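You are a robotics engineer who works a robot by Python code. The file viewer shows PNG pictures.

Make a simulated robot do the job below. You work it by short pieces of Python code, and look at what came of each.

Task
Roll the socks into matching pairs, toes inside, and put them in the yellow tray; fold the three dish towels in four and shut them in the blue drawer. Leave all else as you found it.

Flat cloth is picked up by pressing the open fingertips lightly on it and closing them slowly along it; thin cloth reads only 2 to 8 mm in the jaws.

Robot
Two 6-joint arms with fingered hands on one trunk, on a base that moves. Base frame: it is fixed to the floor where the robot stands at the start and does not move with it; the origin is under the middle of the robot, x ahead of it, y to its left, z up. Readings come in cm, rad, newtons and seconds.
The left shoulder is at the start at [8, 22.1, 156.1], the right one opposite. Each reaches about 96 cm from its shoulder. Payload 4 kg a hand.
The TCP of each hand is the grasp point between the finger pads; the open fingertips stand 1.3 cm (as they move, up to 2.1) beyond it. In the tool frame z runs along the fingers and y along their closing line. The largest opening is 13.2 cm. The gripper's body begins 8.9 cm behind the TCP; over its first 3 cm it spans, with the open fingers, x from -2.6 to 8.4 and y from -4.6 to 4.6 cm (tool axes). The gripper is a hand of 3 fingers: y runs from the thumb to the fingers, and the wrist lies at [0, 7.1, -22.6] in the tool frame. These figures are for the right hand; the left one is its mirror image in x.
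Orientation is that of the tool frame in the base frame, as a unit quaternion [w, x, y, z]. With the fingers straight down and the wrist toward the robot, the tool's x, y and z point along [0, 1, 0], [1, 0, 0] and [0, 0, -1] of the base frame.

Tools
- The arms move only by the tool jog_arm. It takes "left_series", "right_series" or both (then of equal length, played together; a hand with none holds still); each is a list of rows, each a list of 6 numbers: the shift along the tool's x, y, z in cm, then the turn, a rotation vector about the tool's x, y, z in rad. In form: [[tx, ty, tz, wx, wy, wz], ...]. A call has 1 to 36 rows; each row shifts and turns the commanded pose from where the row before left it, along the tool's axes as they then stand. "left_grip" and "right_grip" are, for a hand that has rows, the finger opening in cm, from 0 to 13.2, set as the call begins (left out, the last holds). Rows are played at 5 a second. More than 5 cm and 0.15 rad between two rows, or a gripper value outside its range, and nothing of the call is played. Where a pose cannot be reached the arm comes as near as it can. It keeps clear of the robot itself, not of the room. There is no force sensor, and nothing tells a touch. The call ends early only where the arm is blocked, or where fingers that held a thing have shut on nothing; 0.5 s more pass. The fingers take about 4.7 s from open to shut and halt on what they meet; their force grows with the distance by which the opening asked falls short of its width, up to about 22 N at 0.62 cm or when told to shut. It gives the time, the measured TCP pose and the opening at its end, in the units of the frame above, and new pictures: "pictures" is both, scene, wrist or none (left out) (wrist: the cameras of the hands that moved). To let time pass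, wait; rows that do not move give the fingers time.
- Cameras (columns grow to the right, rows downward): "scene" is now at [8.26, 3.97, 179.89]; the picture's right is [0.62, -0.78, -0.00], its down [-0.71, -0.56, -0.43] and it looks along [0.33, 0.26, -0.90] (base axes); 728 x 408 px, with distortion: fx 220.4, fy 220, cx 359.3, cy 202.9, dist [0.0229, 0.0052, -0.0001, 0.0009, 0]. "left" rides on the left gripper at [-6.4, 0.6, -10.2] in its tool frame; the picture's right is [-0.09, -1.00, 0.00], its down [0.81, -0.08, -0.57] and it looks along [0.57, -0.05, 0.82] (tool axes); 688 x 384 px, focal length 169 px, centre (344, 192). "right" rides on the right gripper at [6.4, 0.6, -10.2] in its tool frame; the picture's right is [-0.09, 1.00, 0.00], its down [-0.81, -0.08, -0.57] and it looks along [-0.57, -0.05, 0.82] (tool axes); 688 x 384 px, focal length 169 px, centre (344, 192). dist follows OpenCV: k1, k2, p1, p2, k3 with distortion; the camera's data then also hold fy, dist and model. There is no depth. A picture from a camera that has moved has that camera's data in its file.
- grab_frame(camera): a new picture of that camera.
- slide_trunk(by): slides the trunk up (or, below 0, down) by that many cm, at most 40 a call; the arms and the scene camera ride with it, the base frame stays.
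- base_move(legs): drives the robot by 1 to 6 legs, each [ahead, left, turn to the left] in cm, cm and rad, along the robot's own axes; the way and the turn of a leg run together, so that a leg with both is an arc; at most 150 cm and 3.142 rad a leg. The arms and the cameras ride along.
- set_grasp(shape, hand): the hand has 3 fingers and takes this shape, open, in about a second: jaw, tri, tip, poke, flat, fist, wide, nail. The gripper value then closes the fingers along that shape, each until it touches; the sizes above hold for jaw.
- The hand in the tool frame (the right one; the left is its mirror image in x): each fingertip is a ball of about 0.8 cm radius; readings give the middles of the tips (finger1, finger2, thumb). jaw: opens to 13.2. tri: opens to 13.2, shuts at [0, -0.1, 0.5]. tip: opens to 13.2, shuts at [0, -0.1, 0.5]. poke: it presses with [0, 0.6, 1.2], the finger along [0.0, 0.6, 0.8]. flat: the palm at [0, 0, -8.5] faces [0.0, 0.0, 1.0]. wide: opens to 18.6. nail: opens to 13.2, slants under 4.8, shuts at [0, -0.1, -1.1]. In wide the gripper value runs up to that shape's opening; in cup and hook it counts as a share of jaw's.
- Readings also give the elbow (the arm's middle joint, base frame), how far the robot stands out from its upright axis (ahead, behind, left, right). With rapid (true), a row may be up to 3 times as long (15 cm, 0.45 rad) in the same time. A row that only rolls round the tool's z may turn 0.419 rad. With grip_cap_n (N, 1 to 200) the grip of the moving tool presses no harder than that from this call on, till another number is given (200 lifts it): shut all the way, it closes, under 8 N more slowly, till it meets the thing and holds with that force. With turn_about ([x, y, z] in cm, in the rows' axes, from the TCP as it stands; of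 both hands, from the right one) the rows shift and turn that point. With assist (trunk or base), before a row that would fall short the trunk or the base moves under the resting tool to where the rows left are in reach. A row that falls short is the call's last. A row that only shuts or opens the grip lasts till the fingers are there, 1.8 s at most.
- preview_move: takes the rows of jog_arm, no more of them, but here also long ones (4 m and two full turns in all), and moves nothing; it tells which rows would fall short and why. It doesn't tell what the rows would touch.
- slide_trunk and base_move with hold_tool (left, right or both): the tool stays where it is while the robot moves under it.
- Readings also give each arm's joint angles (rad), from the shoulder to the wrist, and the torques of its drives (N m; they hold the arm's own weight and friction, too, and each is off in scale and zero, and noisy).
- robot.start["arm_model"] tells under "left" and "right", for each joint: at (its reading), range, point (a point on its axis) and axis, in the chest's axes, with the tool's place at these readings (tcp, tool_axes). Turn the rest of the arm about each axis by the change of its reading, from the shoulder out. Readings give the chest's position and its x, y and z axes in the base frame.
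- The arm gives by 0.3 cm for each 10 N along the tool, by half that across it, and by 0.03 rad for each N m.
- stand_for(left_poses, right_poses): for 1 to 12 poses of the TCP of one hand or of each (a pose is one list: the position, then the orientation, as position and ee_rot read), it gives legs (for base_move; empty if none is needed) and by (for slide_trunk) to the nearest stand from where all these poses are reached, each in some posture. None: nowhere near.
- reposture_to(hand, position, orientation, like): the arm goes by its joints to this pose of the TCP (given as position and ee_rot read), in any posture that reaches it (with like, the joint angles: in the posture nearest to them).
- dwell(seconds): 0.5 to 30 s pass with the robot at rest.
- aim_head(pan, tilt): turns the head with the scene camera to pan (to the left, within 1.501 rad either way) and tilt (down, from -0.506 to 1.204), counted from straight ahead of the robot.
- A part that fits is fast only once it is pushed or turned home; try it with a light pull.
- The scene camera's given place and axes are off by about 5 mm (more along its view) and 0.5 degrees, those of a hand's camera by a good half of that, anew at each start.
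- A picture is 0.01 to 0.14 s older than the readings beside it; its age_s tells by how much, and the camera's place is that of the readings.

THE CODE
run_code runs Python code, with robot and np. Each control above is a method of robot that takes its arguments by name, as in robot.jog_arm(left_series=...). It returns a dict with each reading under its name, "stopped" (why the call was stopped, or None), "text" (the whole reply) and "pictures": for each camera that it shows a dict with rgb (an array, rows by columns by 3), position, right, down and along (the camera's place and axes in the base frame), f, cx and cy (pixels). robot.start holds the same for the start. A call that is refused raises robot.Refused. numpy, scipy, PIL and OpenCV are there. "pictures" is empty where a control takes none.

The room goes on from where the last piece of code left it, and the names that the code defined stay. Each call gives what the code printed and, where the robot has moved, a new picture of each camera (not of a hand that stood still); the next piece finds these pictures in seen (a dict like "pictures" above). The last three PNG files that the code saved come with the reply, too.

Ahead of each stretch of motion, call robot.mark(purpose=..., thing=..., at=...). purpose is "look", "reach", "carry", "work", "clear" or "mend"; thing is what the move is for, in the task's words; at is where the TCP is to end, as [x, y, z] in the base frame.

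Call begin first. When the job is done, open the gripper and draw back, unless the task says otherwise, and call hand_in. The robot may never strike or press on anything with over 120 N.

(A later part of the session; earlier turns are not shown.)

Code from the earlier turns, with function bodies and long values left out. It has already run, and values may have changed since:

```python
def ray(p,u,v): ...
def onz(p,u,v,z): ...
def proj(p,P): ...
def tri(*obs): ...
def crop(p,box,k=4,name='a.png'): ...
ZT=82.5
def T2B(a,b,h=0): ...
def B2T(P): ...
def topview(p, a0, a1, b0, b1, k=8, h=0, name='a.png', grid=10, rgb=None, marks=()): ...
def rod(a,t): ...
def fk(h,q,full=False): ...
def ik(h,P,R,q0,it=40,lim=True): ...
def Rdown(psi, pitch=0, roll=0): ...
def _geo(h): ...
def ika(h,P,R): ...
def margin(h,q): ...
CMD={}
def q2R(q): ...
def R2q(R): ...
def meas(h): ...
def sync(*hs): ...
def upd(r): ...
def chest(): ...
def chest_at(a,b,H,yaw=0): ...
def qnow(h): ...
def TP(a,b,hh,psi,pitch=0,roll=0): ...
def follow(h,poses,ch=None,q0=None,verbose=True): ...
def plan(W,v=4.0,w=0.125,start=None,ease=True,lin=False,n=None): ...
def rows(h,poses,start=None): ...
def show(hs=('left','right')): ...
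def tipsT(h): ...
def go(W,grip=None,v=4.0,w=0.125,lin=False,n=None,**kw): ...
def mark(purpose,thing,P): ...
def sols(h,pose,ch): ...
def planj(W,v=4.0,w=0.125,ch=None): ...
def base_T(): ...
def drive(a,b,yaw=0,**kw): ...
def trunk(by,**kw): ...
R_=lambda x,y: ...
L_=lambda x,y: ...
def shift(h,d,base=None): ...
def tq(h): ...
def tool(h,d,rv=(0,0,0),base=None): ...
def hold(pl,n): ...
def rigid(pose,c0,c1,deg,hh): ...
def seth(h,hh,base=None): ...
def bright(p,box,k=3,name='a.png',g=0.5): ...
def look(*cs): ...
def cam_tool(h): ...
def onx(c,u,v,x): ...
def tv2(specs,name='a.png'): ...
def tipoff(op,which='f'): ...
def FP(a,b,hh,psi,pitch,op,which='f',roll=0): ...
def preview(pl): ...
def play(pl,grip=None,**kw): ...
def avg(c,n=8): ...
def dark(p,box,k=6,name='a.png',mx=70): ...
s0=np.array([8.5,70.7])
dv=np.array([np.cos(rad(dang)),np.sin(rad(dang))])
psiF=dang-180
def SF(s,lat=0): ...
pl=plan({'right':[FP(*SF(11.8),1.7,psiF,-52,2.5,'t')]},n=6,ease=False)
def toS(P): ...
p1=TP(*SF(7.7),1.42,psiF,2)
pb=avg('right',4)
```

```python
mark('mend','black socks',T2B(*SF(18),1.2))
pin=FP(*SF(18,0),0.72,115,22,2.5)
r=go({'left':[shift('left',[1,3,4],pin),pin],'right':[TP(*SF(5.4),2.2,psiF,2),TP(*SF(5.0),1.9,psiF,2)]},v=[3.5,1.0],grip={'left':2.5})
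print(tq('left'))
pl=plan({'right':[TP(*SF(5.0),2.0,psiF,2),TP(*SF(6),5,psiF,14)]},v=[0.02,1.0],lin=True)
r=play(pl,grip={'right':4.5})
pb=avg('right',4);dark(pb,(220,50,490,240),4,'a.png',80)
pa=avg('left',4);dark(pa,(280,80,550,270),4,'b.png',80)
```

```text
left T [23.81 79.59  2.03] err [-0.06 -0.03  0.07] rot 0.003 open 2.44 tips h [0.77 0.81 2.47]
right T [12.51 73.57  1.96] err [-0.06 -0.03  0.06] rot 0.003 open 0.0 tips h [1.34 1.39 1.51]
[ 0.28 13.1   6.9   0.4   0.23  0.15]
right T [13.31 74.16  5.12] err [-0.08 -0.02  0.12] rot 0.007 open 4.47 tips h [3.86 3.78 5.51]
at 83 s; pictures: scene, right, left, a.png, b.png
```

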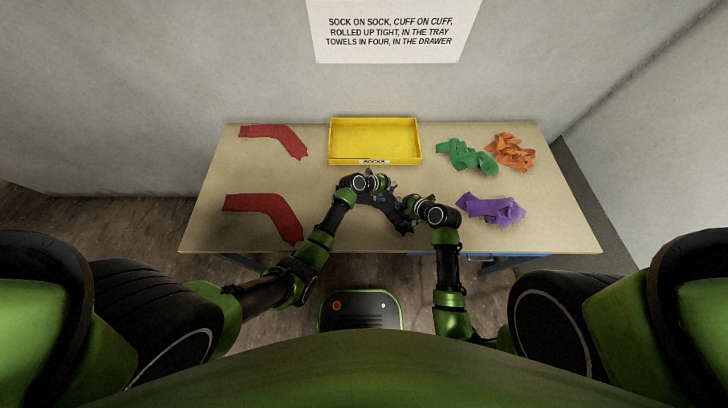

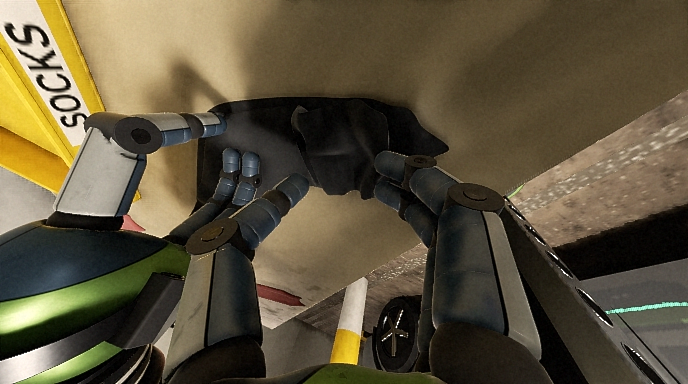

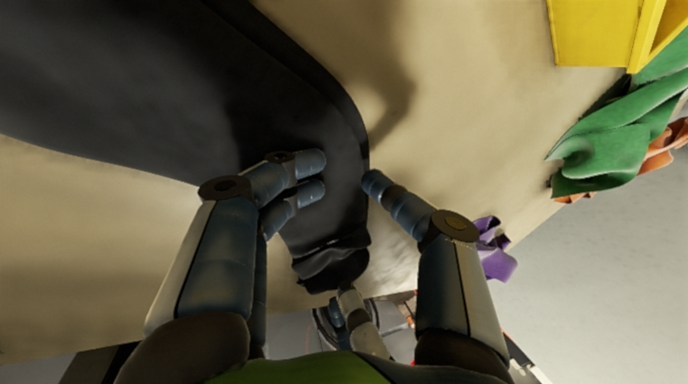

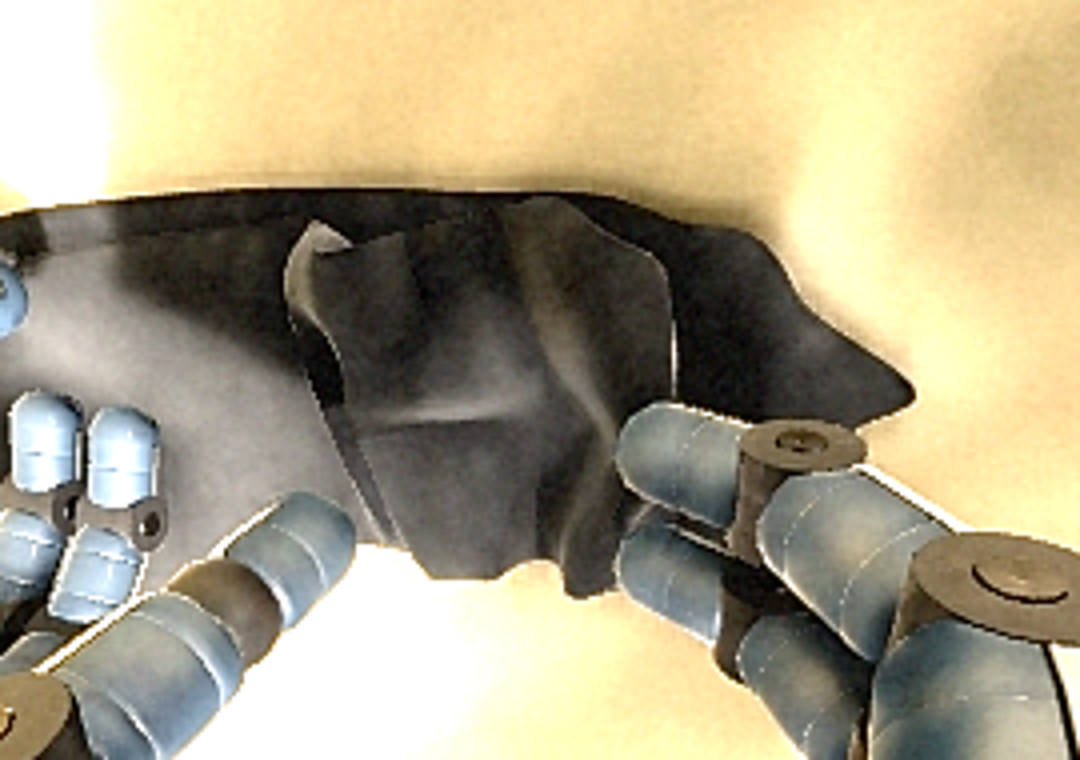

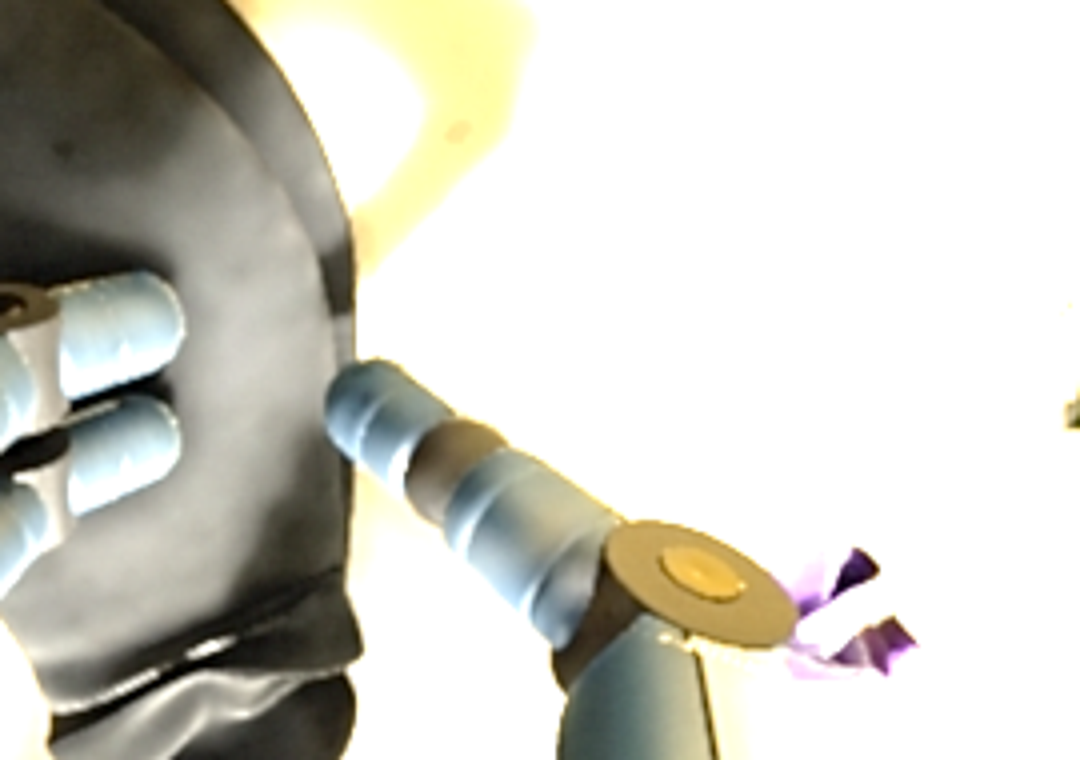

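```python
show()
for nm,u,v,hh in[('tipR',220+914/4,50+395/4,-.1),('topend',220+675/4,50+350/4,.8),('pleat',220+340/4,50+400/4,.8)]:print(nm,toS(onz(pb,u,v,ZT+hh)))
pin2=shift('left',[0,0,-0.3])
WR=[FP(*SF(7.0),3.0,psiF,20,4.5),FP(*SF(6.8),0.9,psiF,20,4.5),FP(*SF(4.5),0.8,psiF,20,4.5),FP(*SF(2.2),0.78,psiF,20,4.5)]
r=go({'left':[pin2]*4,'right':WR},v=[1.5,0.7,0.5,0.5],lin=True)
print(tq('left'),tq('right'))
pb=avg('right',4);dark(pb,(190,50,460,240),4,'a.png',80)
```

```text
left T [23.81 79.59  2.03] err [-0.06 -0.03  0.07] rot 0.003 open 2.52 tips h [0.81 0.81 2.47]
right T [13.31 74.16  5.12] err [-0.08 -0.02  0.12] rot 0.007 open 4.47 tips h [3.86 3.78 5.51]
tipR [-1.67 -0.49]
topend [ 3.12 -1.81]
pleat [10.84 -0.77]
left T [23.88 79.6   1.85] err [ 0.01 -0.02  0.19] rot 0.003 open 2.57 tips h [0.63 0.6  2.29]
right T [12.4  73.54  2.38] err [-0.06  0.02  0.08] rot 0.001 open 4.45 tips h [0.85 0.88 3.09]
[ 1.17 11.35  5.88 -0.05  0.17  0.04] [-0.44  1.98  7.12  0.37  0.48 -0.1 ]
at 87 s; pictures: scene, right, a.png
```

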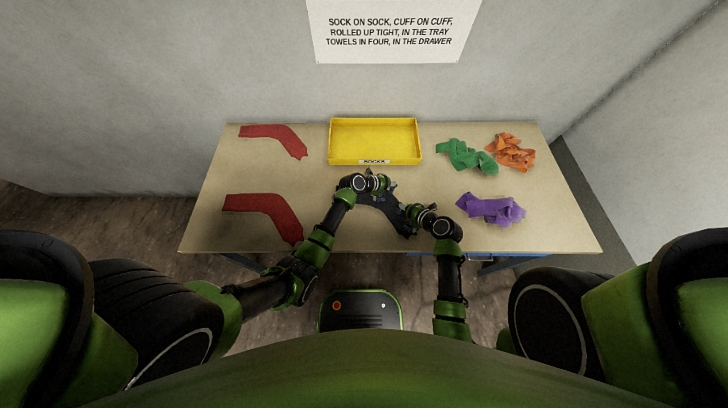

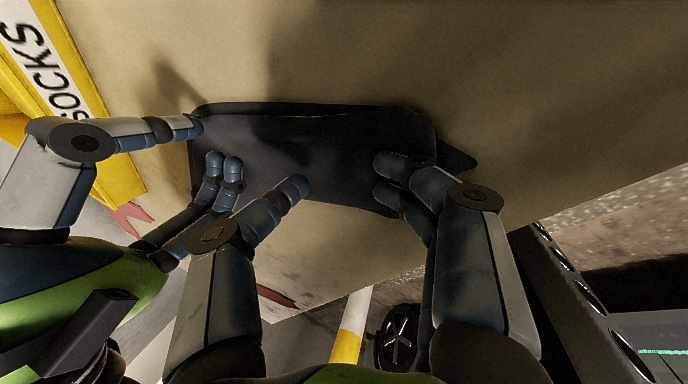

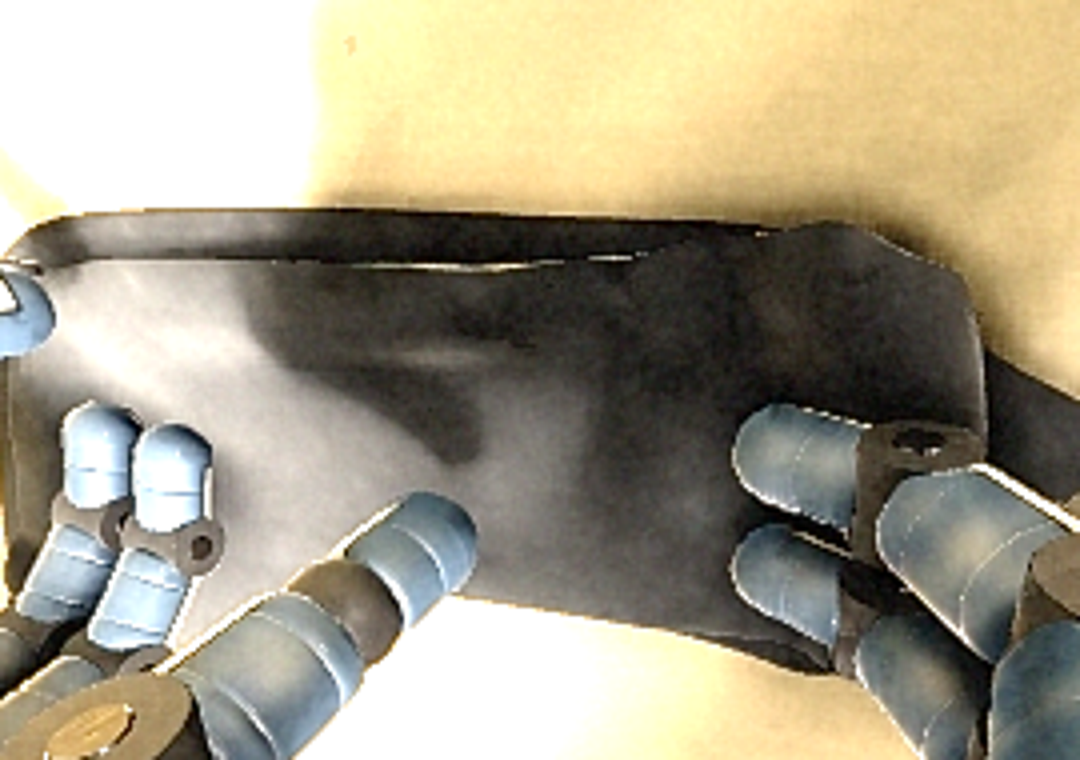

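```python
mark('reach','black socks',T2B(*SF(1.9),1.2))
p1=FP(*SF(4.0),0.68,psiF,2,2.4,'t')
PARKL=TP(30,110,12,105,15)
r=go({'left':[shift('left',[0,0,2]),TP(26,94,8,112,20),PARKL],'right':[shift('right',[-0.3,-0.2,1.5]),shift('right',[0,0,1.8],p1),p1]},v=[1.5,4,3],grip={'right':2.4})
print(tq('right'))
pb=avg('right',4);dark(pb,(220,70,490,260),4,'a.png',80)
mark('work','black socks',T2B(*SF(3.2),1.2))
pl=plan({'right':[FP(*SF(4.0),0.65,psiF,4,0.4,'t')]},n=5,ease=False)
r=play(hold(pl,2),grip={'right':0});print(tq('right'))
pb=avg('right',4);dark(pb,(220,70,490,260),4,'b.png',80)
```

```text
left T [ 29.87 110.04  12.08] err [-0.13  0.06  0.08] rot 0.004 open 2.42 tips h [10.94 10.99 12.26]
right T [ 9.98 71.89  1.37] err [-0.07  0.09  0.33] rot 0.003 open 2.5 tips h [0.8  0.79 1.08]
[-1.4   2.28  3.71  0.13  0.39 -0.04]
right T [10.81 72.45  1.34] err [-0.03  0.08  0.34] rot 0.003 open 0.0 tips h [0.75 0.82 1.07]
[-1.07  1.62  4.04  0.14  0.45 -0.1 ]
at 93 s; pictures: scene, right, left, a.png, b.png
```

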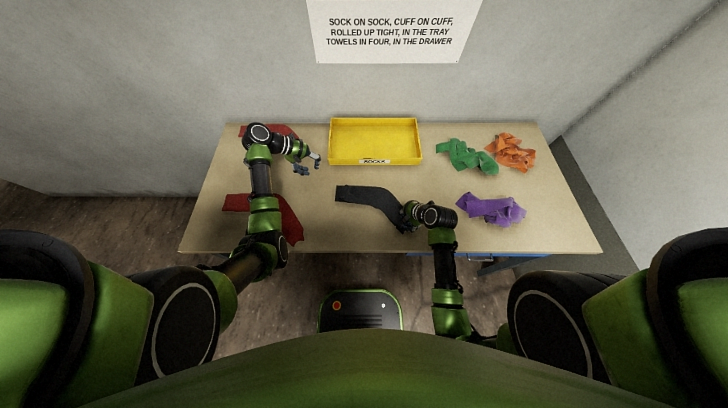

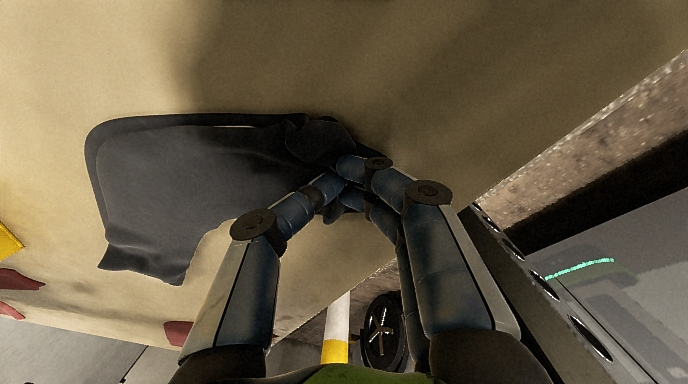

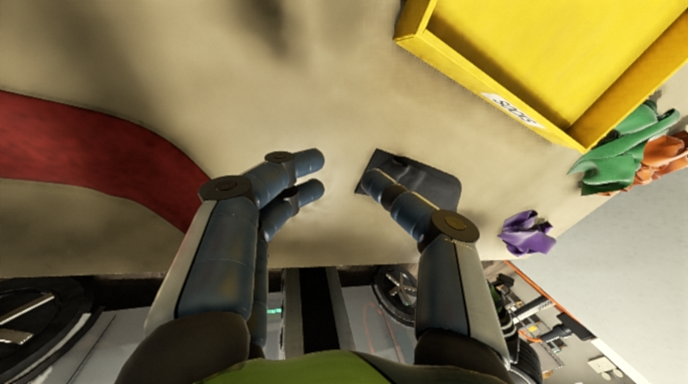

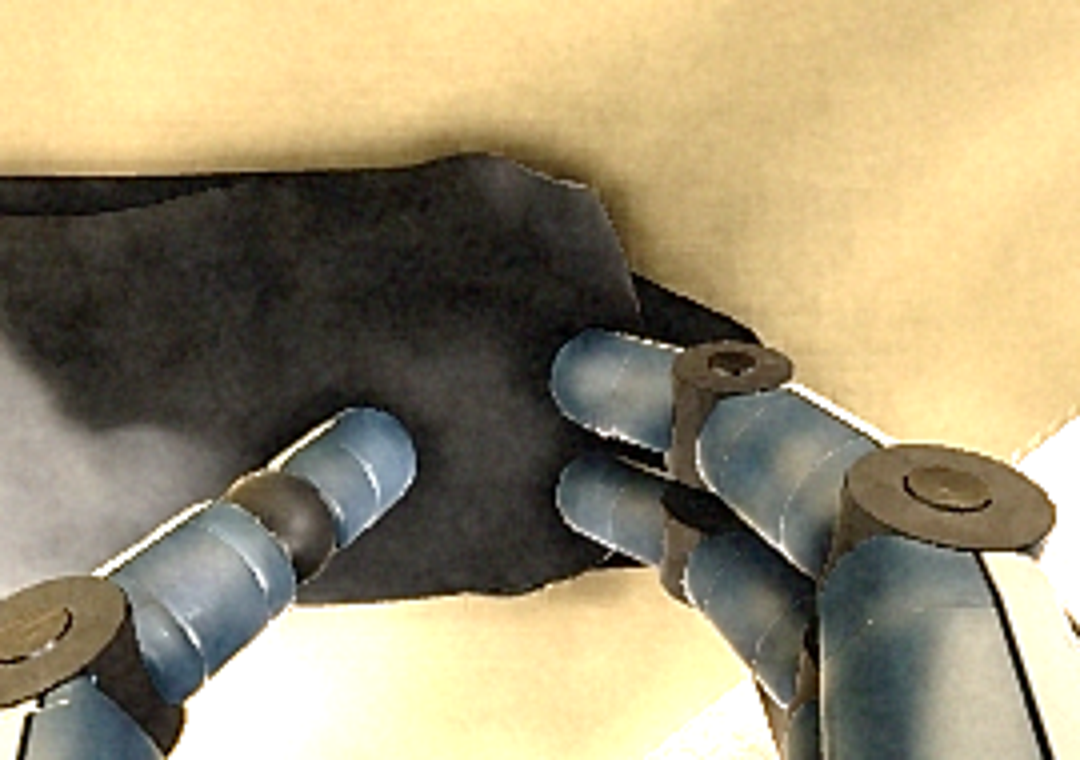

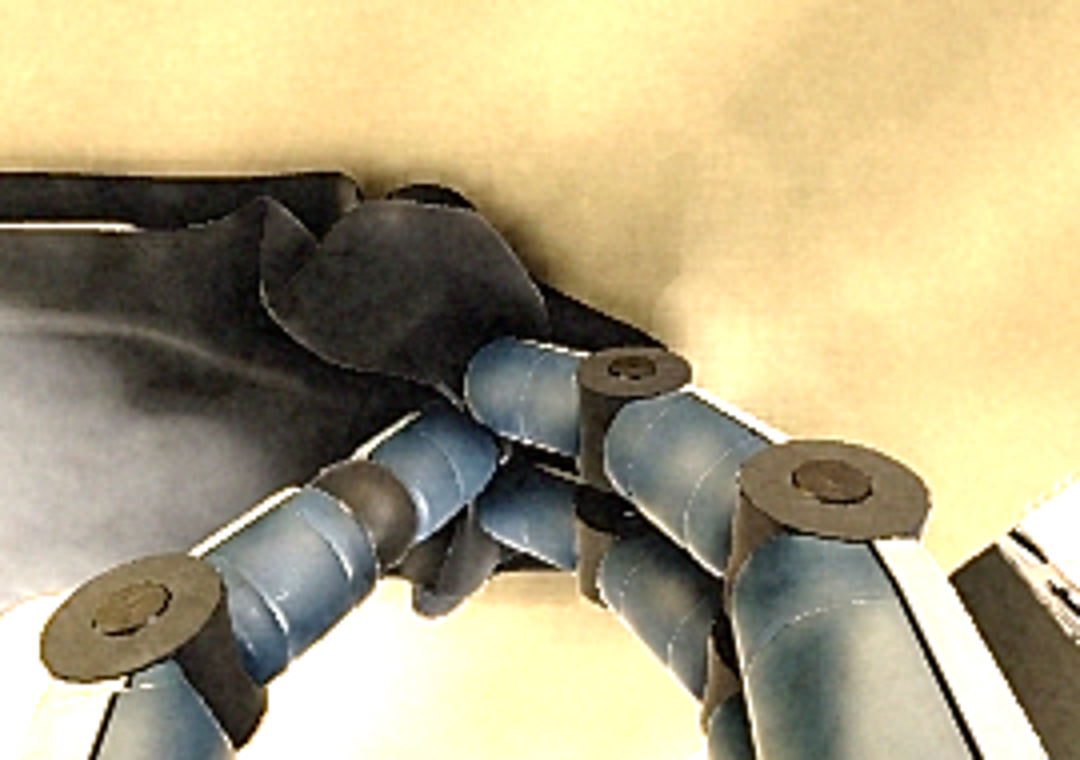

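```python
mark('work','black socks',T2B(*SF(8),2.3))
r=go({'right':[FP(*SF(4.2),2.4,psiF,-8,0,'t'),FP(*SF(5.6),3.8,psiF,-28,0,'t')]},v=0.9)
pb=avg('right',4);dark(pb,(220,70,490,260),4,'a.png',80)
```

```text
right T [12.53 73.72  4.57] err [-0.04  0.11 -0.02] rot 0.003 open 0.0 tips h [4.34 4.31 3.95]
at 95 s; pictures: scene, right, a.png
```

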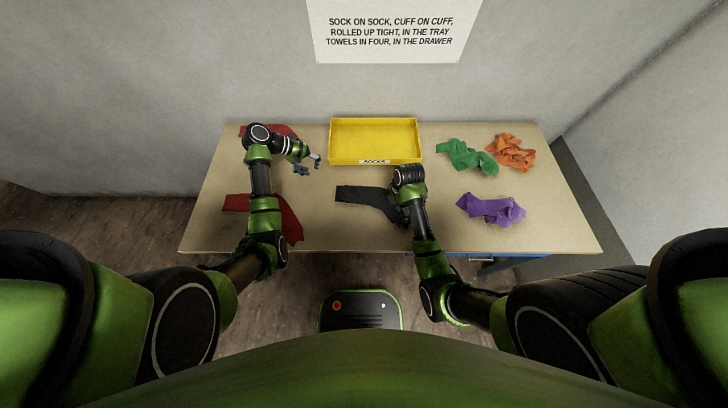

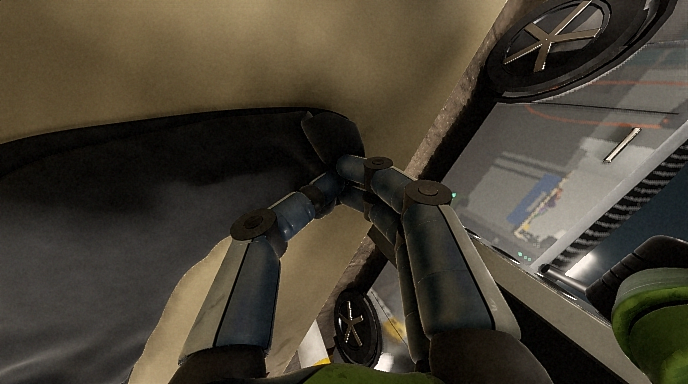

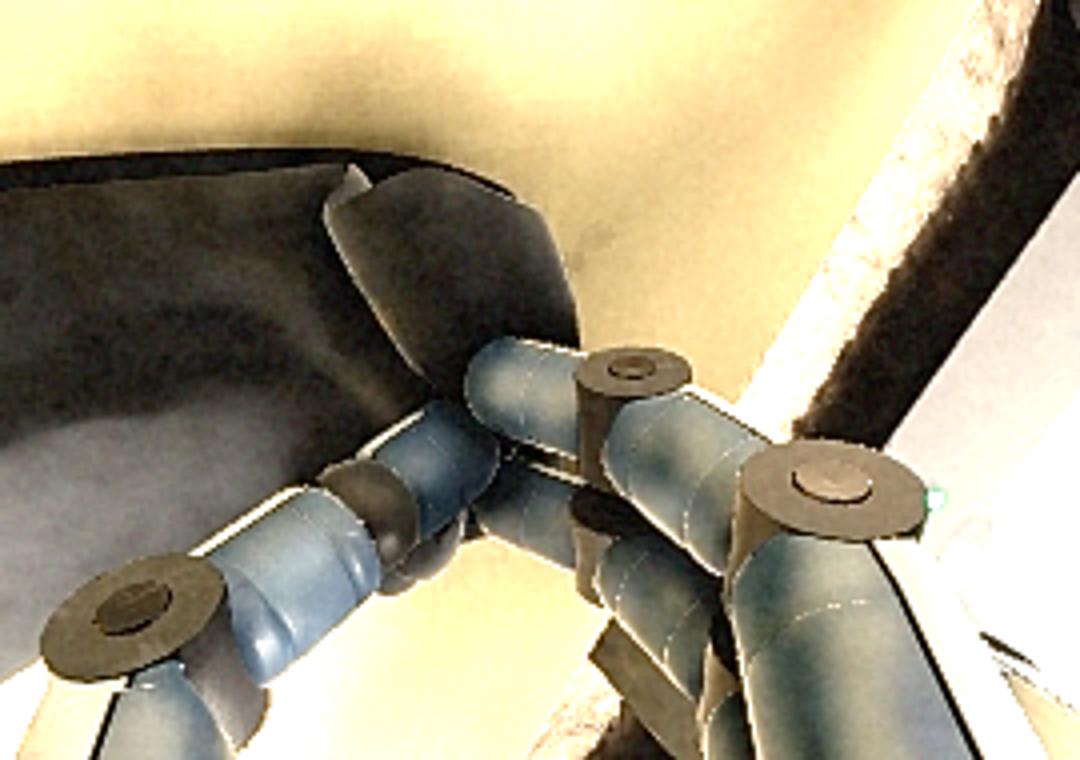

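```python
r=go({'right':[FP(*SF(7.6),4.6,psiF,-48,0,'t'),FP(*SF(10.0),3.6,psiF,-58,0,'t'),FP(*SF(10.6),2.0,psiF,-54,0,'t')]},v=0.9)
print(tq('right'))
pb=avg('right',4);dark(pb,(220,70,490,260),4,'a.png',80)
sc=look('scene')['scene'];tv2([(sc,(0,40,62,110),16,0,.7)],'b.png')
```

```text
right T [16.98 76.83  2.97] err [-0.    0.08  0.01] rot 0.003 open 0.0 tips h [3.09 3.02 2.24]
[-0.77 16.19  6.05 -0.06 -0.23 -0.08]
at 98 s; pictures: scene, right, a.png, b.png
```

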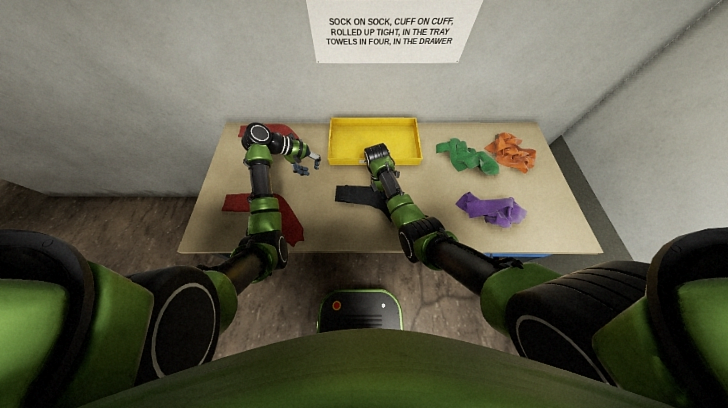

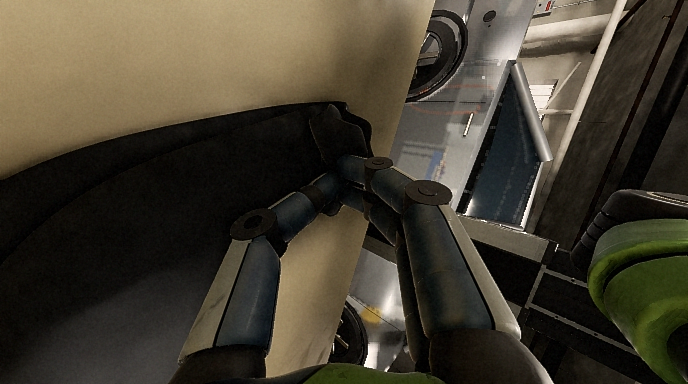

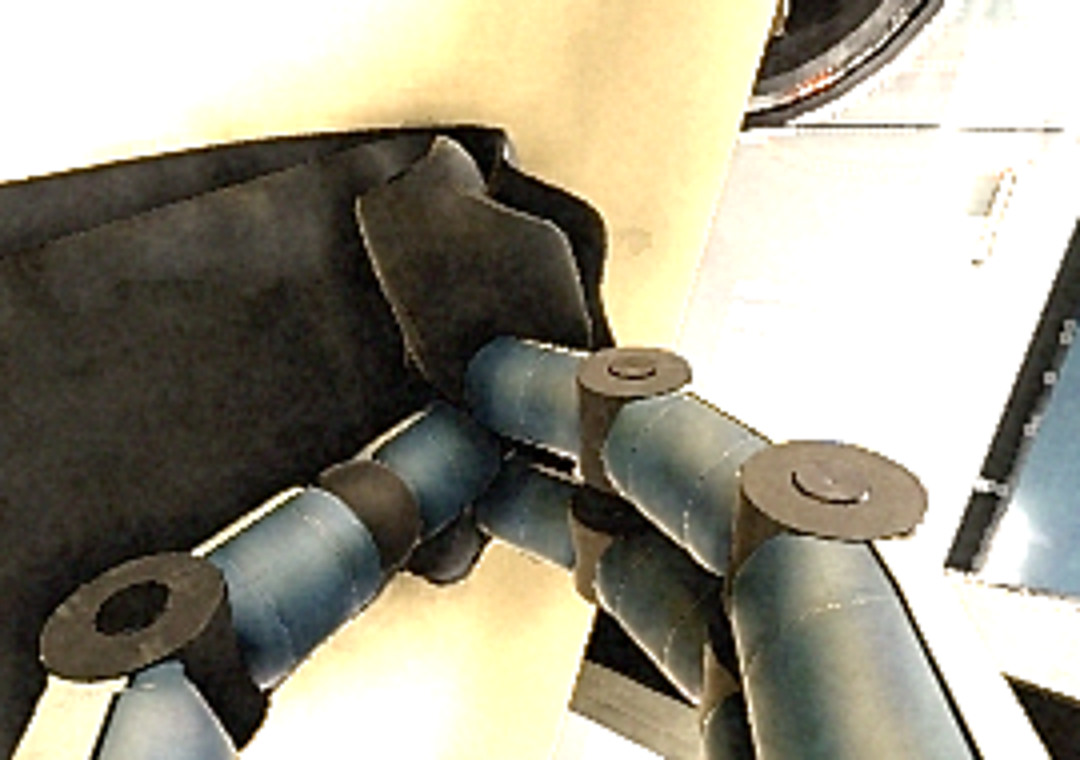

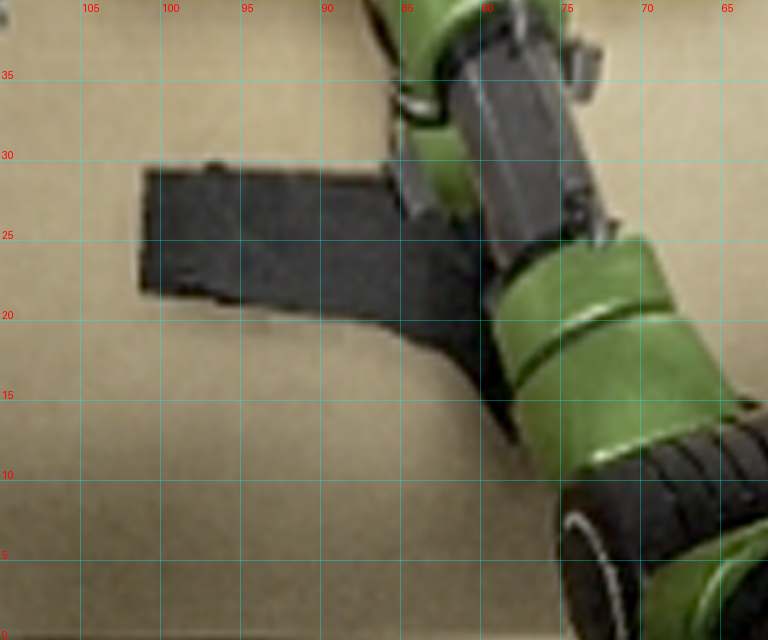

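```python
for nm,u,v,hh in[('crease',503,130,0.2),('crease',503,130,1.),('sh',606,230,2.5),('sh',606,230,1.5),('edge',0,185,-.1),('edge',250,140,-.1),('topfold',440,138,1.2),('ridge',357,200,2.5)]:print(nm,hh,toS(onz(pb,220+u/4,70+v/4,ZT+hh)))
print([toS(T2B(*t)) for t in tipsT('right')])
```

```text
crease 0.2 [ 5.71 -4.35]
crease 1.0 [ 6.8  -4.53]
sh 2.5 [ 5.54 -2.48]
sh 1.5 [ 3.68 -1.92]
edge -0.1 [15.06 -5.27]
edge -0.1 [11.61 -5.15]
topfold 1.2 [ 8.87 -4.73]
ridge 2.5 [12.12 -4.57]
[array([ 9.7 , -1.14]), array([9.79, 1.34]), array([10.48,  0.03])]
at 98 s; pictures: none, as the robot has not moved
```

```python
pl=plan({'right':[FP(*SF(11.0),1.8,psiF,-52,2.5,'t')]},n=6,ease=False)
play(pl,grip={'right':3.0},quiet=True)
r=go({'right':[FP(*SF(14.8),1.8,psiF,-50,3,'t'),FP(*SF(16.5),4.5,psiF,-35,3,'t'),TP(*SF(8.5),6.8,psiF,15)]},v=[1.2,1.5,2])
pb=avg('right',4);dark(pb,(200,50,470,240),4,'a.png',80)
```

```text
right T [15.47 75.66  6.74] err [ 0.05  0.02 -0.06] rot 0.004 open 3.12 tips h [5.7  5.7  7.03]
at 103 s; pictures: scene, right, a.png
```

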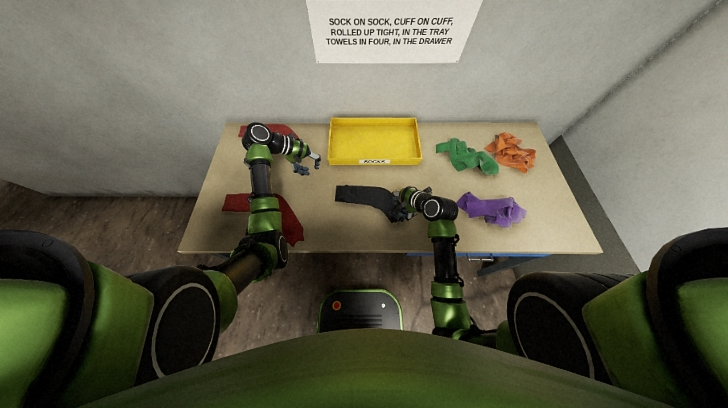

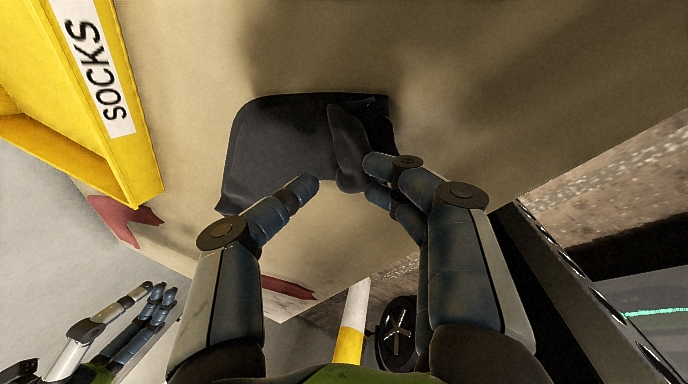

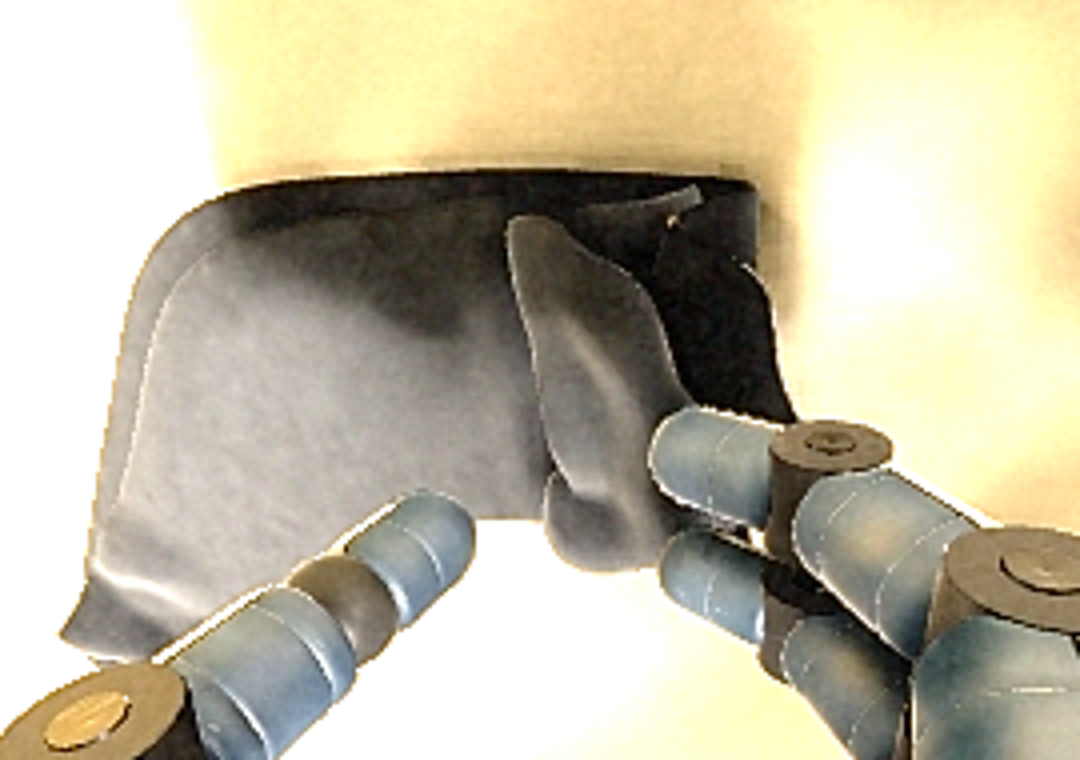

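```python
def SS(p,pts,x0=0,y0=0,k=1):
    for nm,u,v,hh in pts:print(nm,hh,toS(onz(p,x0+u/k,y0+v/k,ZT+hh)))
SS(pb,[('rearcorner',757,190,0.3),('rear',790,405,1.),('topfold',690,192,.6),('frontfar',512,225,1.5),('frontmid',540,400,1.8),('frontnear',550,530,1.5),('inner',480,518,0),('outer',450,170,0),('outer',300,180,0)],200,50,4)
dark(pb,(315,85,415,205),9,'a.png',40)
pa=avg('left',6);dark(pa,(420,170,520,270),9,'b.png',70)
```

```text
rearcorner 0.3 [ 6.07 -4.45]
rear 1.0 [ 5.06 -0.14]
topfold 0.6 [ 7.39 -4.54]
frontfar 1.5 [11.02 -4.26]
frontmid 1.8 [10.79 -0.52]
frontnear 1.5 [11.1   3.37]
inner 0 [13.94  4.08]
outer 0 [12.9  -5.25]
outer 0 [16.88 -5.31]
at 103 s; pictures: a.png, b.png
```

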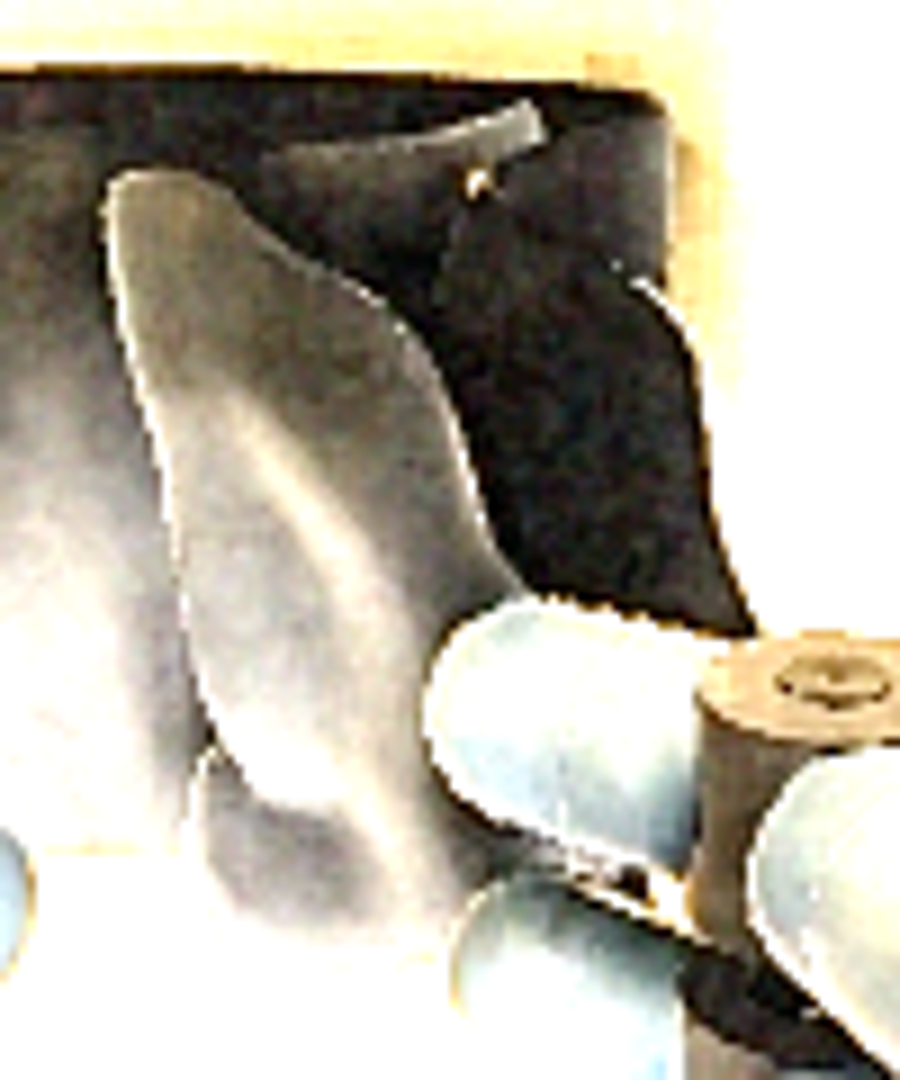

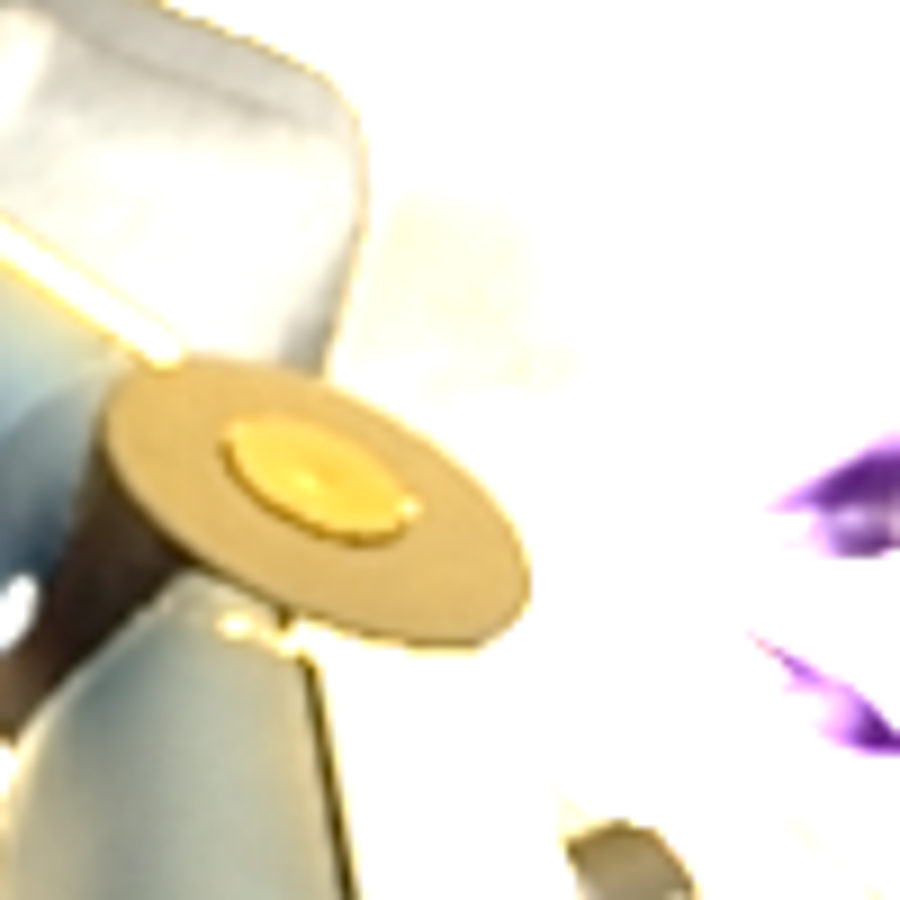

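```python
for pit in(30,35,40,45):
    p=FP(*SF(2.0),0.6,psiF,pit,3.0)
    print(pit,preview({'right':[p]}),sols('right',p,chest())[0])
for (a,b,H) in[(-31.4,90.7,148),(-31.4,85,142),(-34,86,144)]:
    ch=chest_at(a,b,H);print(a,b,H)
    for p in[FP(*SF(1.0),0.6,psiF,46,3.0),FP(*SF(10),3,psiF,-60,0,'t'),FP(*SF(16),2,psiF,-50,0,'t')]:
        q=sols('right',p,ch)
        print('  ',q[0] if q else None, fk('right',q[0],True)[2][2] if q else '')
for pit in(30,35,40,45):
    q=sols('right',FP(*SF(2.0),0.6,psiF,pit,3.0),chest())[0];print(pit,fk('right',q,True)[2][2])
```

```text
30 True [ 0.27 -0.43  1.94  1.18 -0.91  1.77]
right hand would fall short: row 1 (row 1: the arm would meet the robot's body; short by 1.0 cm and 0.052 rad; the last pose is in reach with the trunk moved by 10.0 cm; with assist the robot looks for a place from which the rows are in reach)
35 False [ 0.32 -0.45  1.91  1.33 -0.94  1.63]
right hand would fall short: row 1 (row 1: the arm would meet the robot's body; short by 1.7 cm and 0.105 rad; the last pose is in reach with the trunk moved by 10.0 cm; with assist the robot looks for a place from which the rows are in reach)
40 False [ 0.38 -0.46  1.87  1.47 -0.98  1.5 ]
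right hand would fall short: row 1 (row 1: the arm would meet the robot's body; short by 2.2 cm and 0.175 rad; the last pose is in reach with the trunk moved by 10.0 cm; with assist the robot looks for a place from which the rows are in reach)
45 False [ 0.43 -0.46  1.82  1.6  -1.04  1.38]
-31.4 90.7 148
   [ 0.48 -0.41  1.59  1.69 -1.11  1.17] [ -2.41 -16.85 -35.91]
   [-0.31  0.66  0.5  -0.1  -1.5   2.86] [ 32.5  -14.22 -27.23]
   None 
-31.4 85 142
   [ 0.18 -0.52  1.85  1.71 -0.81  1.3 ] [ -7.33 -19.4  -34.44]
   [-0.41  0.63  0.76 -0.07 -1.72  2.93] [ 30.82 -12.12 -28.  ]
   [-0.41  0.74  0.6  -0.03 -1.51  2.94] [ 33.5  -10.95 -25.06]
-34 86 144
   [ 0.21 -0.43  1.73  1.72 -0.84  1.27] [ -4.15 -19.6  -35.67]
   None 
   None 
30 [ -3.98 -18.89 -35.67]
35 [ -4.48 -18.09 -35.42]
40 [ -4.54 -17.23 -35.29]
45 [ -4.28 -16.62 -35.29]
at 103 s; pictures: scene
```

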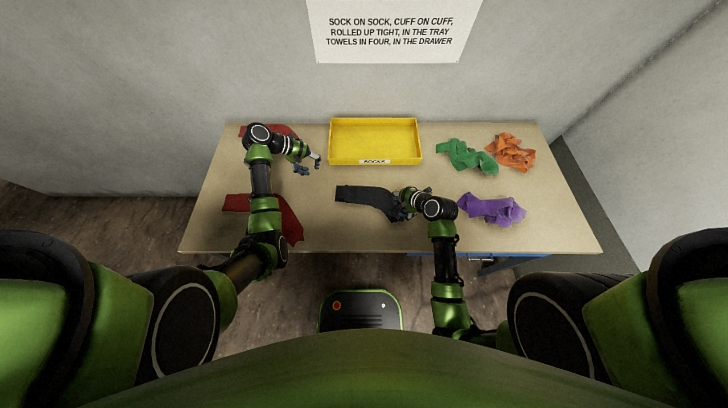

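```python
for (a,b,yw) in[(-21,93,-0.35),(-18,94,-0.45),(-15,95,-0.55)]:
    ch=chest_at(a,b,142.1,yw);print(a,b,yw)
    for p in[FP(*SF(1.0),0.6,psiF,46,3.0),FP(*SF(6.0),0.6,psiF,46,3.0),FP(*SF(10),3,psiF,-65,0,'t'),FP(*SF(18),2,psiF,-52,0,'t'),FP(25,82,2,-115,-52,0,'t'),FP(26,98,2,-90,-52,0,'t'),FP(26,88,0.6,-90,46,3)]:
        q=sols('right',p,ch)
        print('  ',q[0] if q else None, fk('right',q[0],True)[2][2] if q else '')
    print('  left',sols('left',CMD['left'],ch))
```

```text
-21 93 -0.35
   [ 0.25 -0.51  1.84  1.59 -1.21  1.34] [ -6.77 -18.43 -34.59]
   [ 0.01 -0.45  1.8   1.63 -0.98  1.36] [ -5.13 -22.01 -35.43]
   [-0.67  0.51  0.91 -0.13 -1.83  2.83] [ 24.7   -8.72 -30.82]
   [-0.69  0.64  0.76 -0.06 -1.6   2.86] [ 27.37  -5.95 -27.75]
   [-0.79  0.59  0.85 -0.13 -1.6   2.45] [ 24.65  -5.09 -28.99]
   None 
   [-0.32  0.31  1.02  1.5  -1.59  1.32] [ 22.05 -17.41 -34.51]
  left [array([ 0.68, -0.05,  2.03,  1.02, -1.85,  1.87]), array([ 0.68, -0.05,  2.03, -2.12,  1.85, -1.27])]
-18 94 -0.45
   [ 0.22 -0.5   1.84  1.57 -1.28  1.34] [ -6.53 -18.95 -34.74]
   [-0.02 -0.45  1.81  1.62 -1.04  1.36] [ -5.13 -22.4  -35.43]
   [-0.75  0.47  0.97 -0.14 -1.85  2.81] [ 22.66  -8.26 -31.66]
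   [-0.77  0.59  0.84 -0.06 -1.64  2.84] [ 24.99  -5.43 -28.99]
   [-0.88  0.54  0.93 -0.13 -1.63  2.44] [ 22.11  -4.78 -30.16]
   None 
   [-0.39  0.29  1.05  1.49 -1.61  1.33] [ 21.04 -16.69 -34.8 ]
  left [array([ 0.85, -0.17,  2.14,  1.03, -1.9 ,  1.84]), array([ 0.85, -0.17,  2.14, -2.11,  1.9 , -1.3 ])]
-15 95 -0.55
   [ 0.21 -0.49  1.83  1.55 -1.37  1.34] [ -6.23 -19.16 -34.88]
   [-0.05 -0.45  1.81  1.6  -1.12  1.36] [ -5.12 -22.79 -35.43]
   [-0.83  0.44  1.03 -0.15 -1.87  2.79] [ 20.85  -7.82 -32.26]
   [-0.85  0.55  0.92 -0.06 -1.67  2.82] [ 22.82  -4.99 -29.93]
   [-0.96  0.5   1.   -0.14 -1.66  2.41] [ 19.97  -4.69 -31.04]
   [-1.25  0.75  0.57 -0.16 -1.45  2.3 ] [ 16.68   4.74 -24.8 ]
   [-0.46  0.27  1.08  1.48 -1.64  1.34] [ 20.   -16.08 -35.09]
  left [array([ 1.04, -0.27,  2.23,  1.05, -1.97,  1.78]), array([ 1.04, -0.27,  2.23, -2.09,  1.97, -1.36])]
at 103 s; pictures: none, as the robot has not moved
```

```python
ch=chest_at(-22,87.5,142.1,-0.35)
for p in[FP(*SF(1.0),0.6,psiF,46,3.0),FP(*SF(10),3,psiF,-65,0,'t'),FP(*SF(16),2,psiF,-52,0,'t')]:
    q=sols('right',p,ch);print('  ',q[0] if q else None, fk('right',q[0],True)[2][2] if q else '')
print(sols('left',CMD['left'],ch))
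mark('reach','black socks',T2B(*SF(4),2))
drive(-22,87.5,-0.35,hold_tool='both');show()
r=go({'right':[FP(*SF(2.0),4.2,psiF,32,3.0),FP(*SF(0.8),1.6,psiF,44,3.0)]},v=1.5)
pb=avg('right',6);dark(pb,(230,60,430,230),5,'a.png',60)
```

```text
[-0.08 -0.54  1.86  1.69 -0.9   1.3 ] [ -8.22 -23.43 -34.13]
   [-0.75  0.64  0.68 -0.09 -1.75  2.93] [ 26.36  -4.81 -27.75]
   [-0.76  0.69  0.67 -0.04 -1.56  2.93] [ 27.17  -3.69 -26.44]
[array([ 0.81,  0.03,  1.94,  1.05, -1.95,  1.8 ]), array([ 0.81,  0.03,  1.94, -2.1 ,  1.95, -1.34])]
base [-22.71  87.54  -0.35]
left T [ 29.93 109.87  12.09] err [0. 0. 0.] rot 0.000 open 2.42 tips h [10.95 11.   12.28]
right T [15.37 75.61  6.81] err [0. 0. 0.] rot 0.000 open 3.12 tips h [5.79 5.78 7.08]
right T [10.14 71.87  3.55] err [-0.06 -0.03 -0.01] rot 0.005 open 3.12 tips h [1.65 1.61 4.98]
at 109 s; pictures: scene, right, a.png
```

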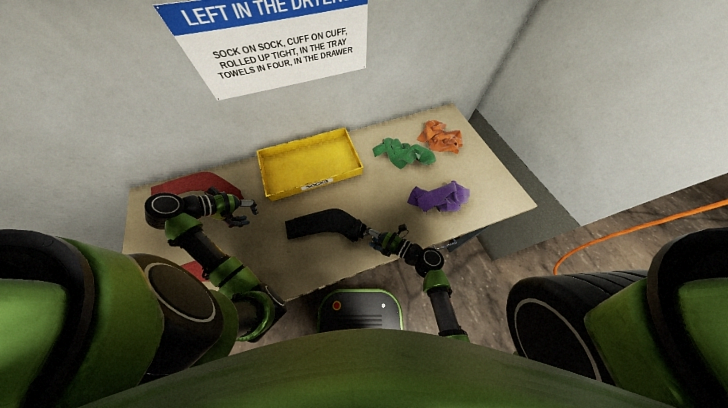

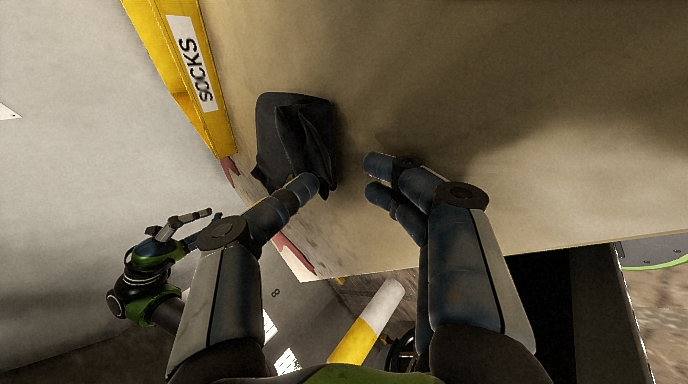

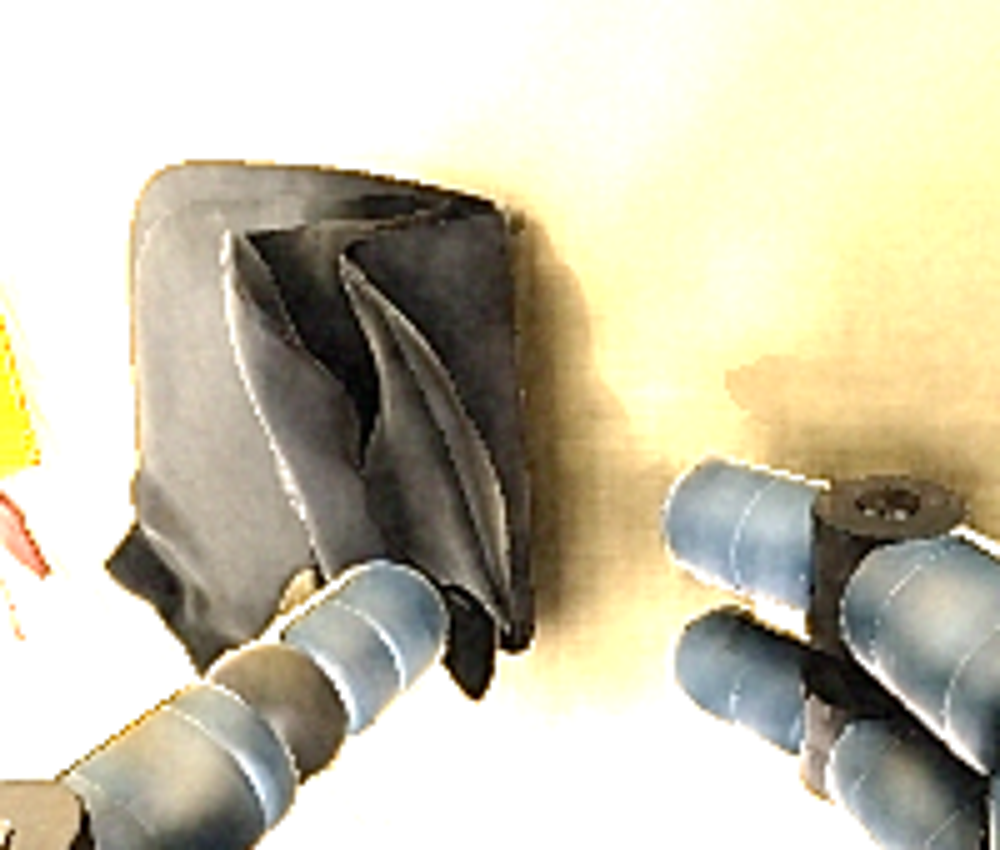

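```python
SS(pb,[('rearfar',510,215,0.3),('rearmid',527,430,.3),('rearnear',528,645,.3)],230,60,5)
mark('work','black socks',T2B(*SF(7),1.6))
go({'right':[FP(*SF(3.2,-.3),0.62,psiF,36,4.2),FP(*SF(4.9,-.3),0.5,psiF,32,4.2)]},v=0.8,grip={'right':4.2})
print(tq('right'))
pl=plan({'right':[FP(*SF(5.5,-.3),0.5,psiF,32,2.0),FP(*SF(7.0,-.3),0.55,psiF,40,0.3)]},n=9,ease=False,lin=True)
r=play(hold(pl,1),grip={'right':0});print(tq('right'))
pb=avg('right',6);dark(pb,(230,60,430,230),5,'a.png',60)
```

```text
rearfar 0.3 [ 6.   -4.53]
rearmid 0.3 [ 6.24 -0.92]
rearnear 0.3 [7.15 4.35]
right T [14.44 74.54  2.48] err [ 0.01 -0.02  0.01] rot 0.004 open 4.24 tips h [0.43 0.54 3.68]
[-1.3   2.42  7.21  0.44  0.41 -0.03]
right T [14.71 74.7   1.6 ] err [ 0.02 -0.04  0.05] rot 0.006 open 0.0 tips h [0.8  0.8  2.01]
[-1.1   1.88  6.52  0.64  0.13 -0.08]
at 113 s; pictures: scene, right, a.png
```

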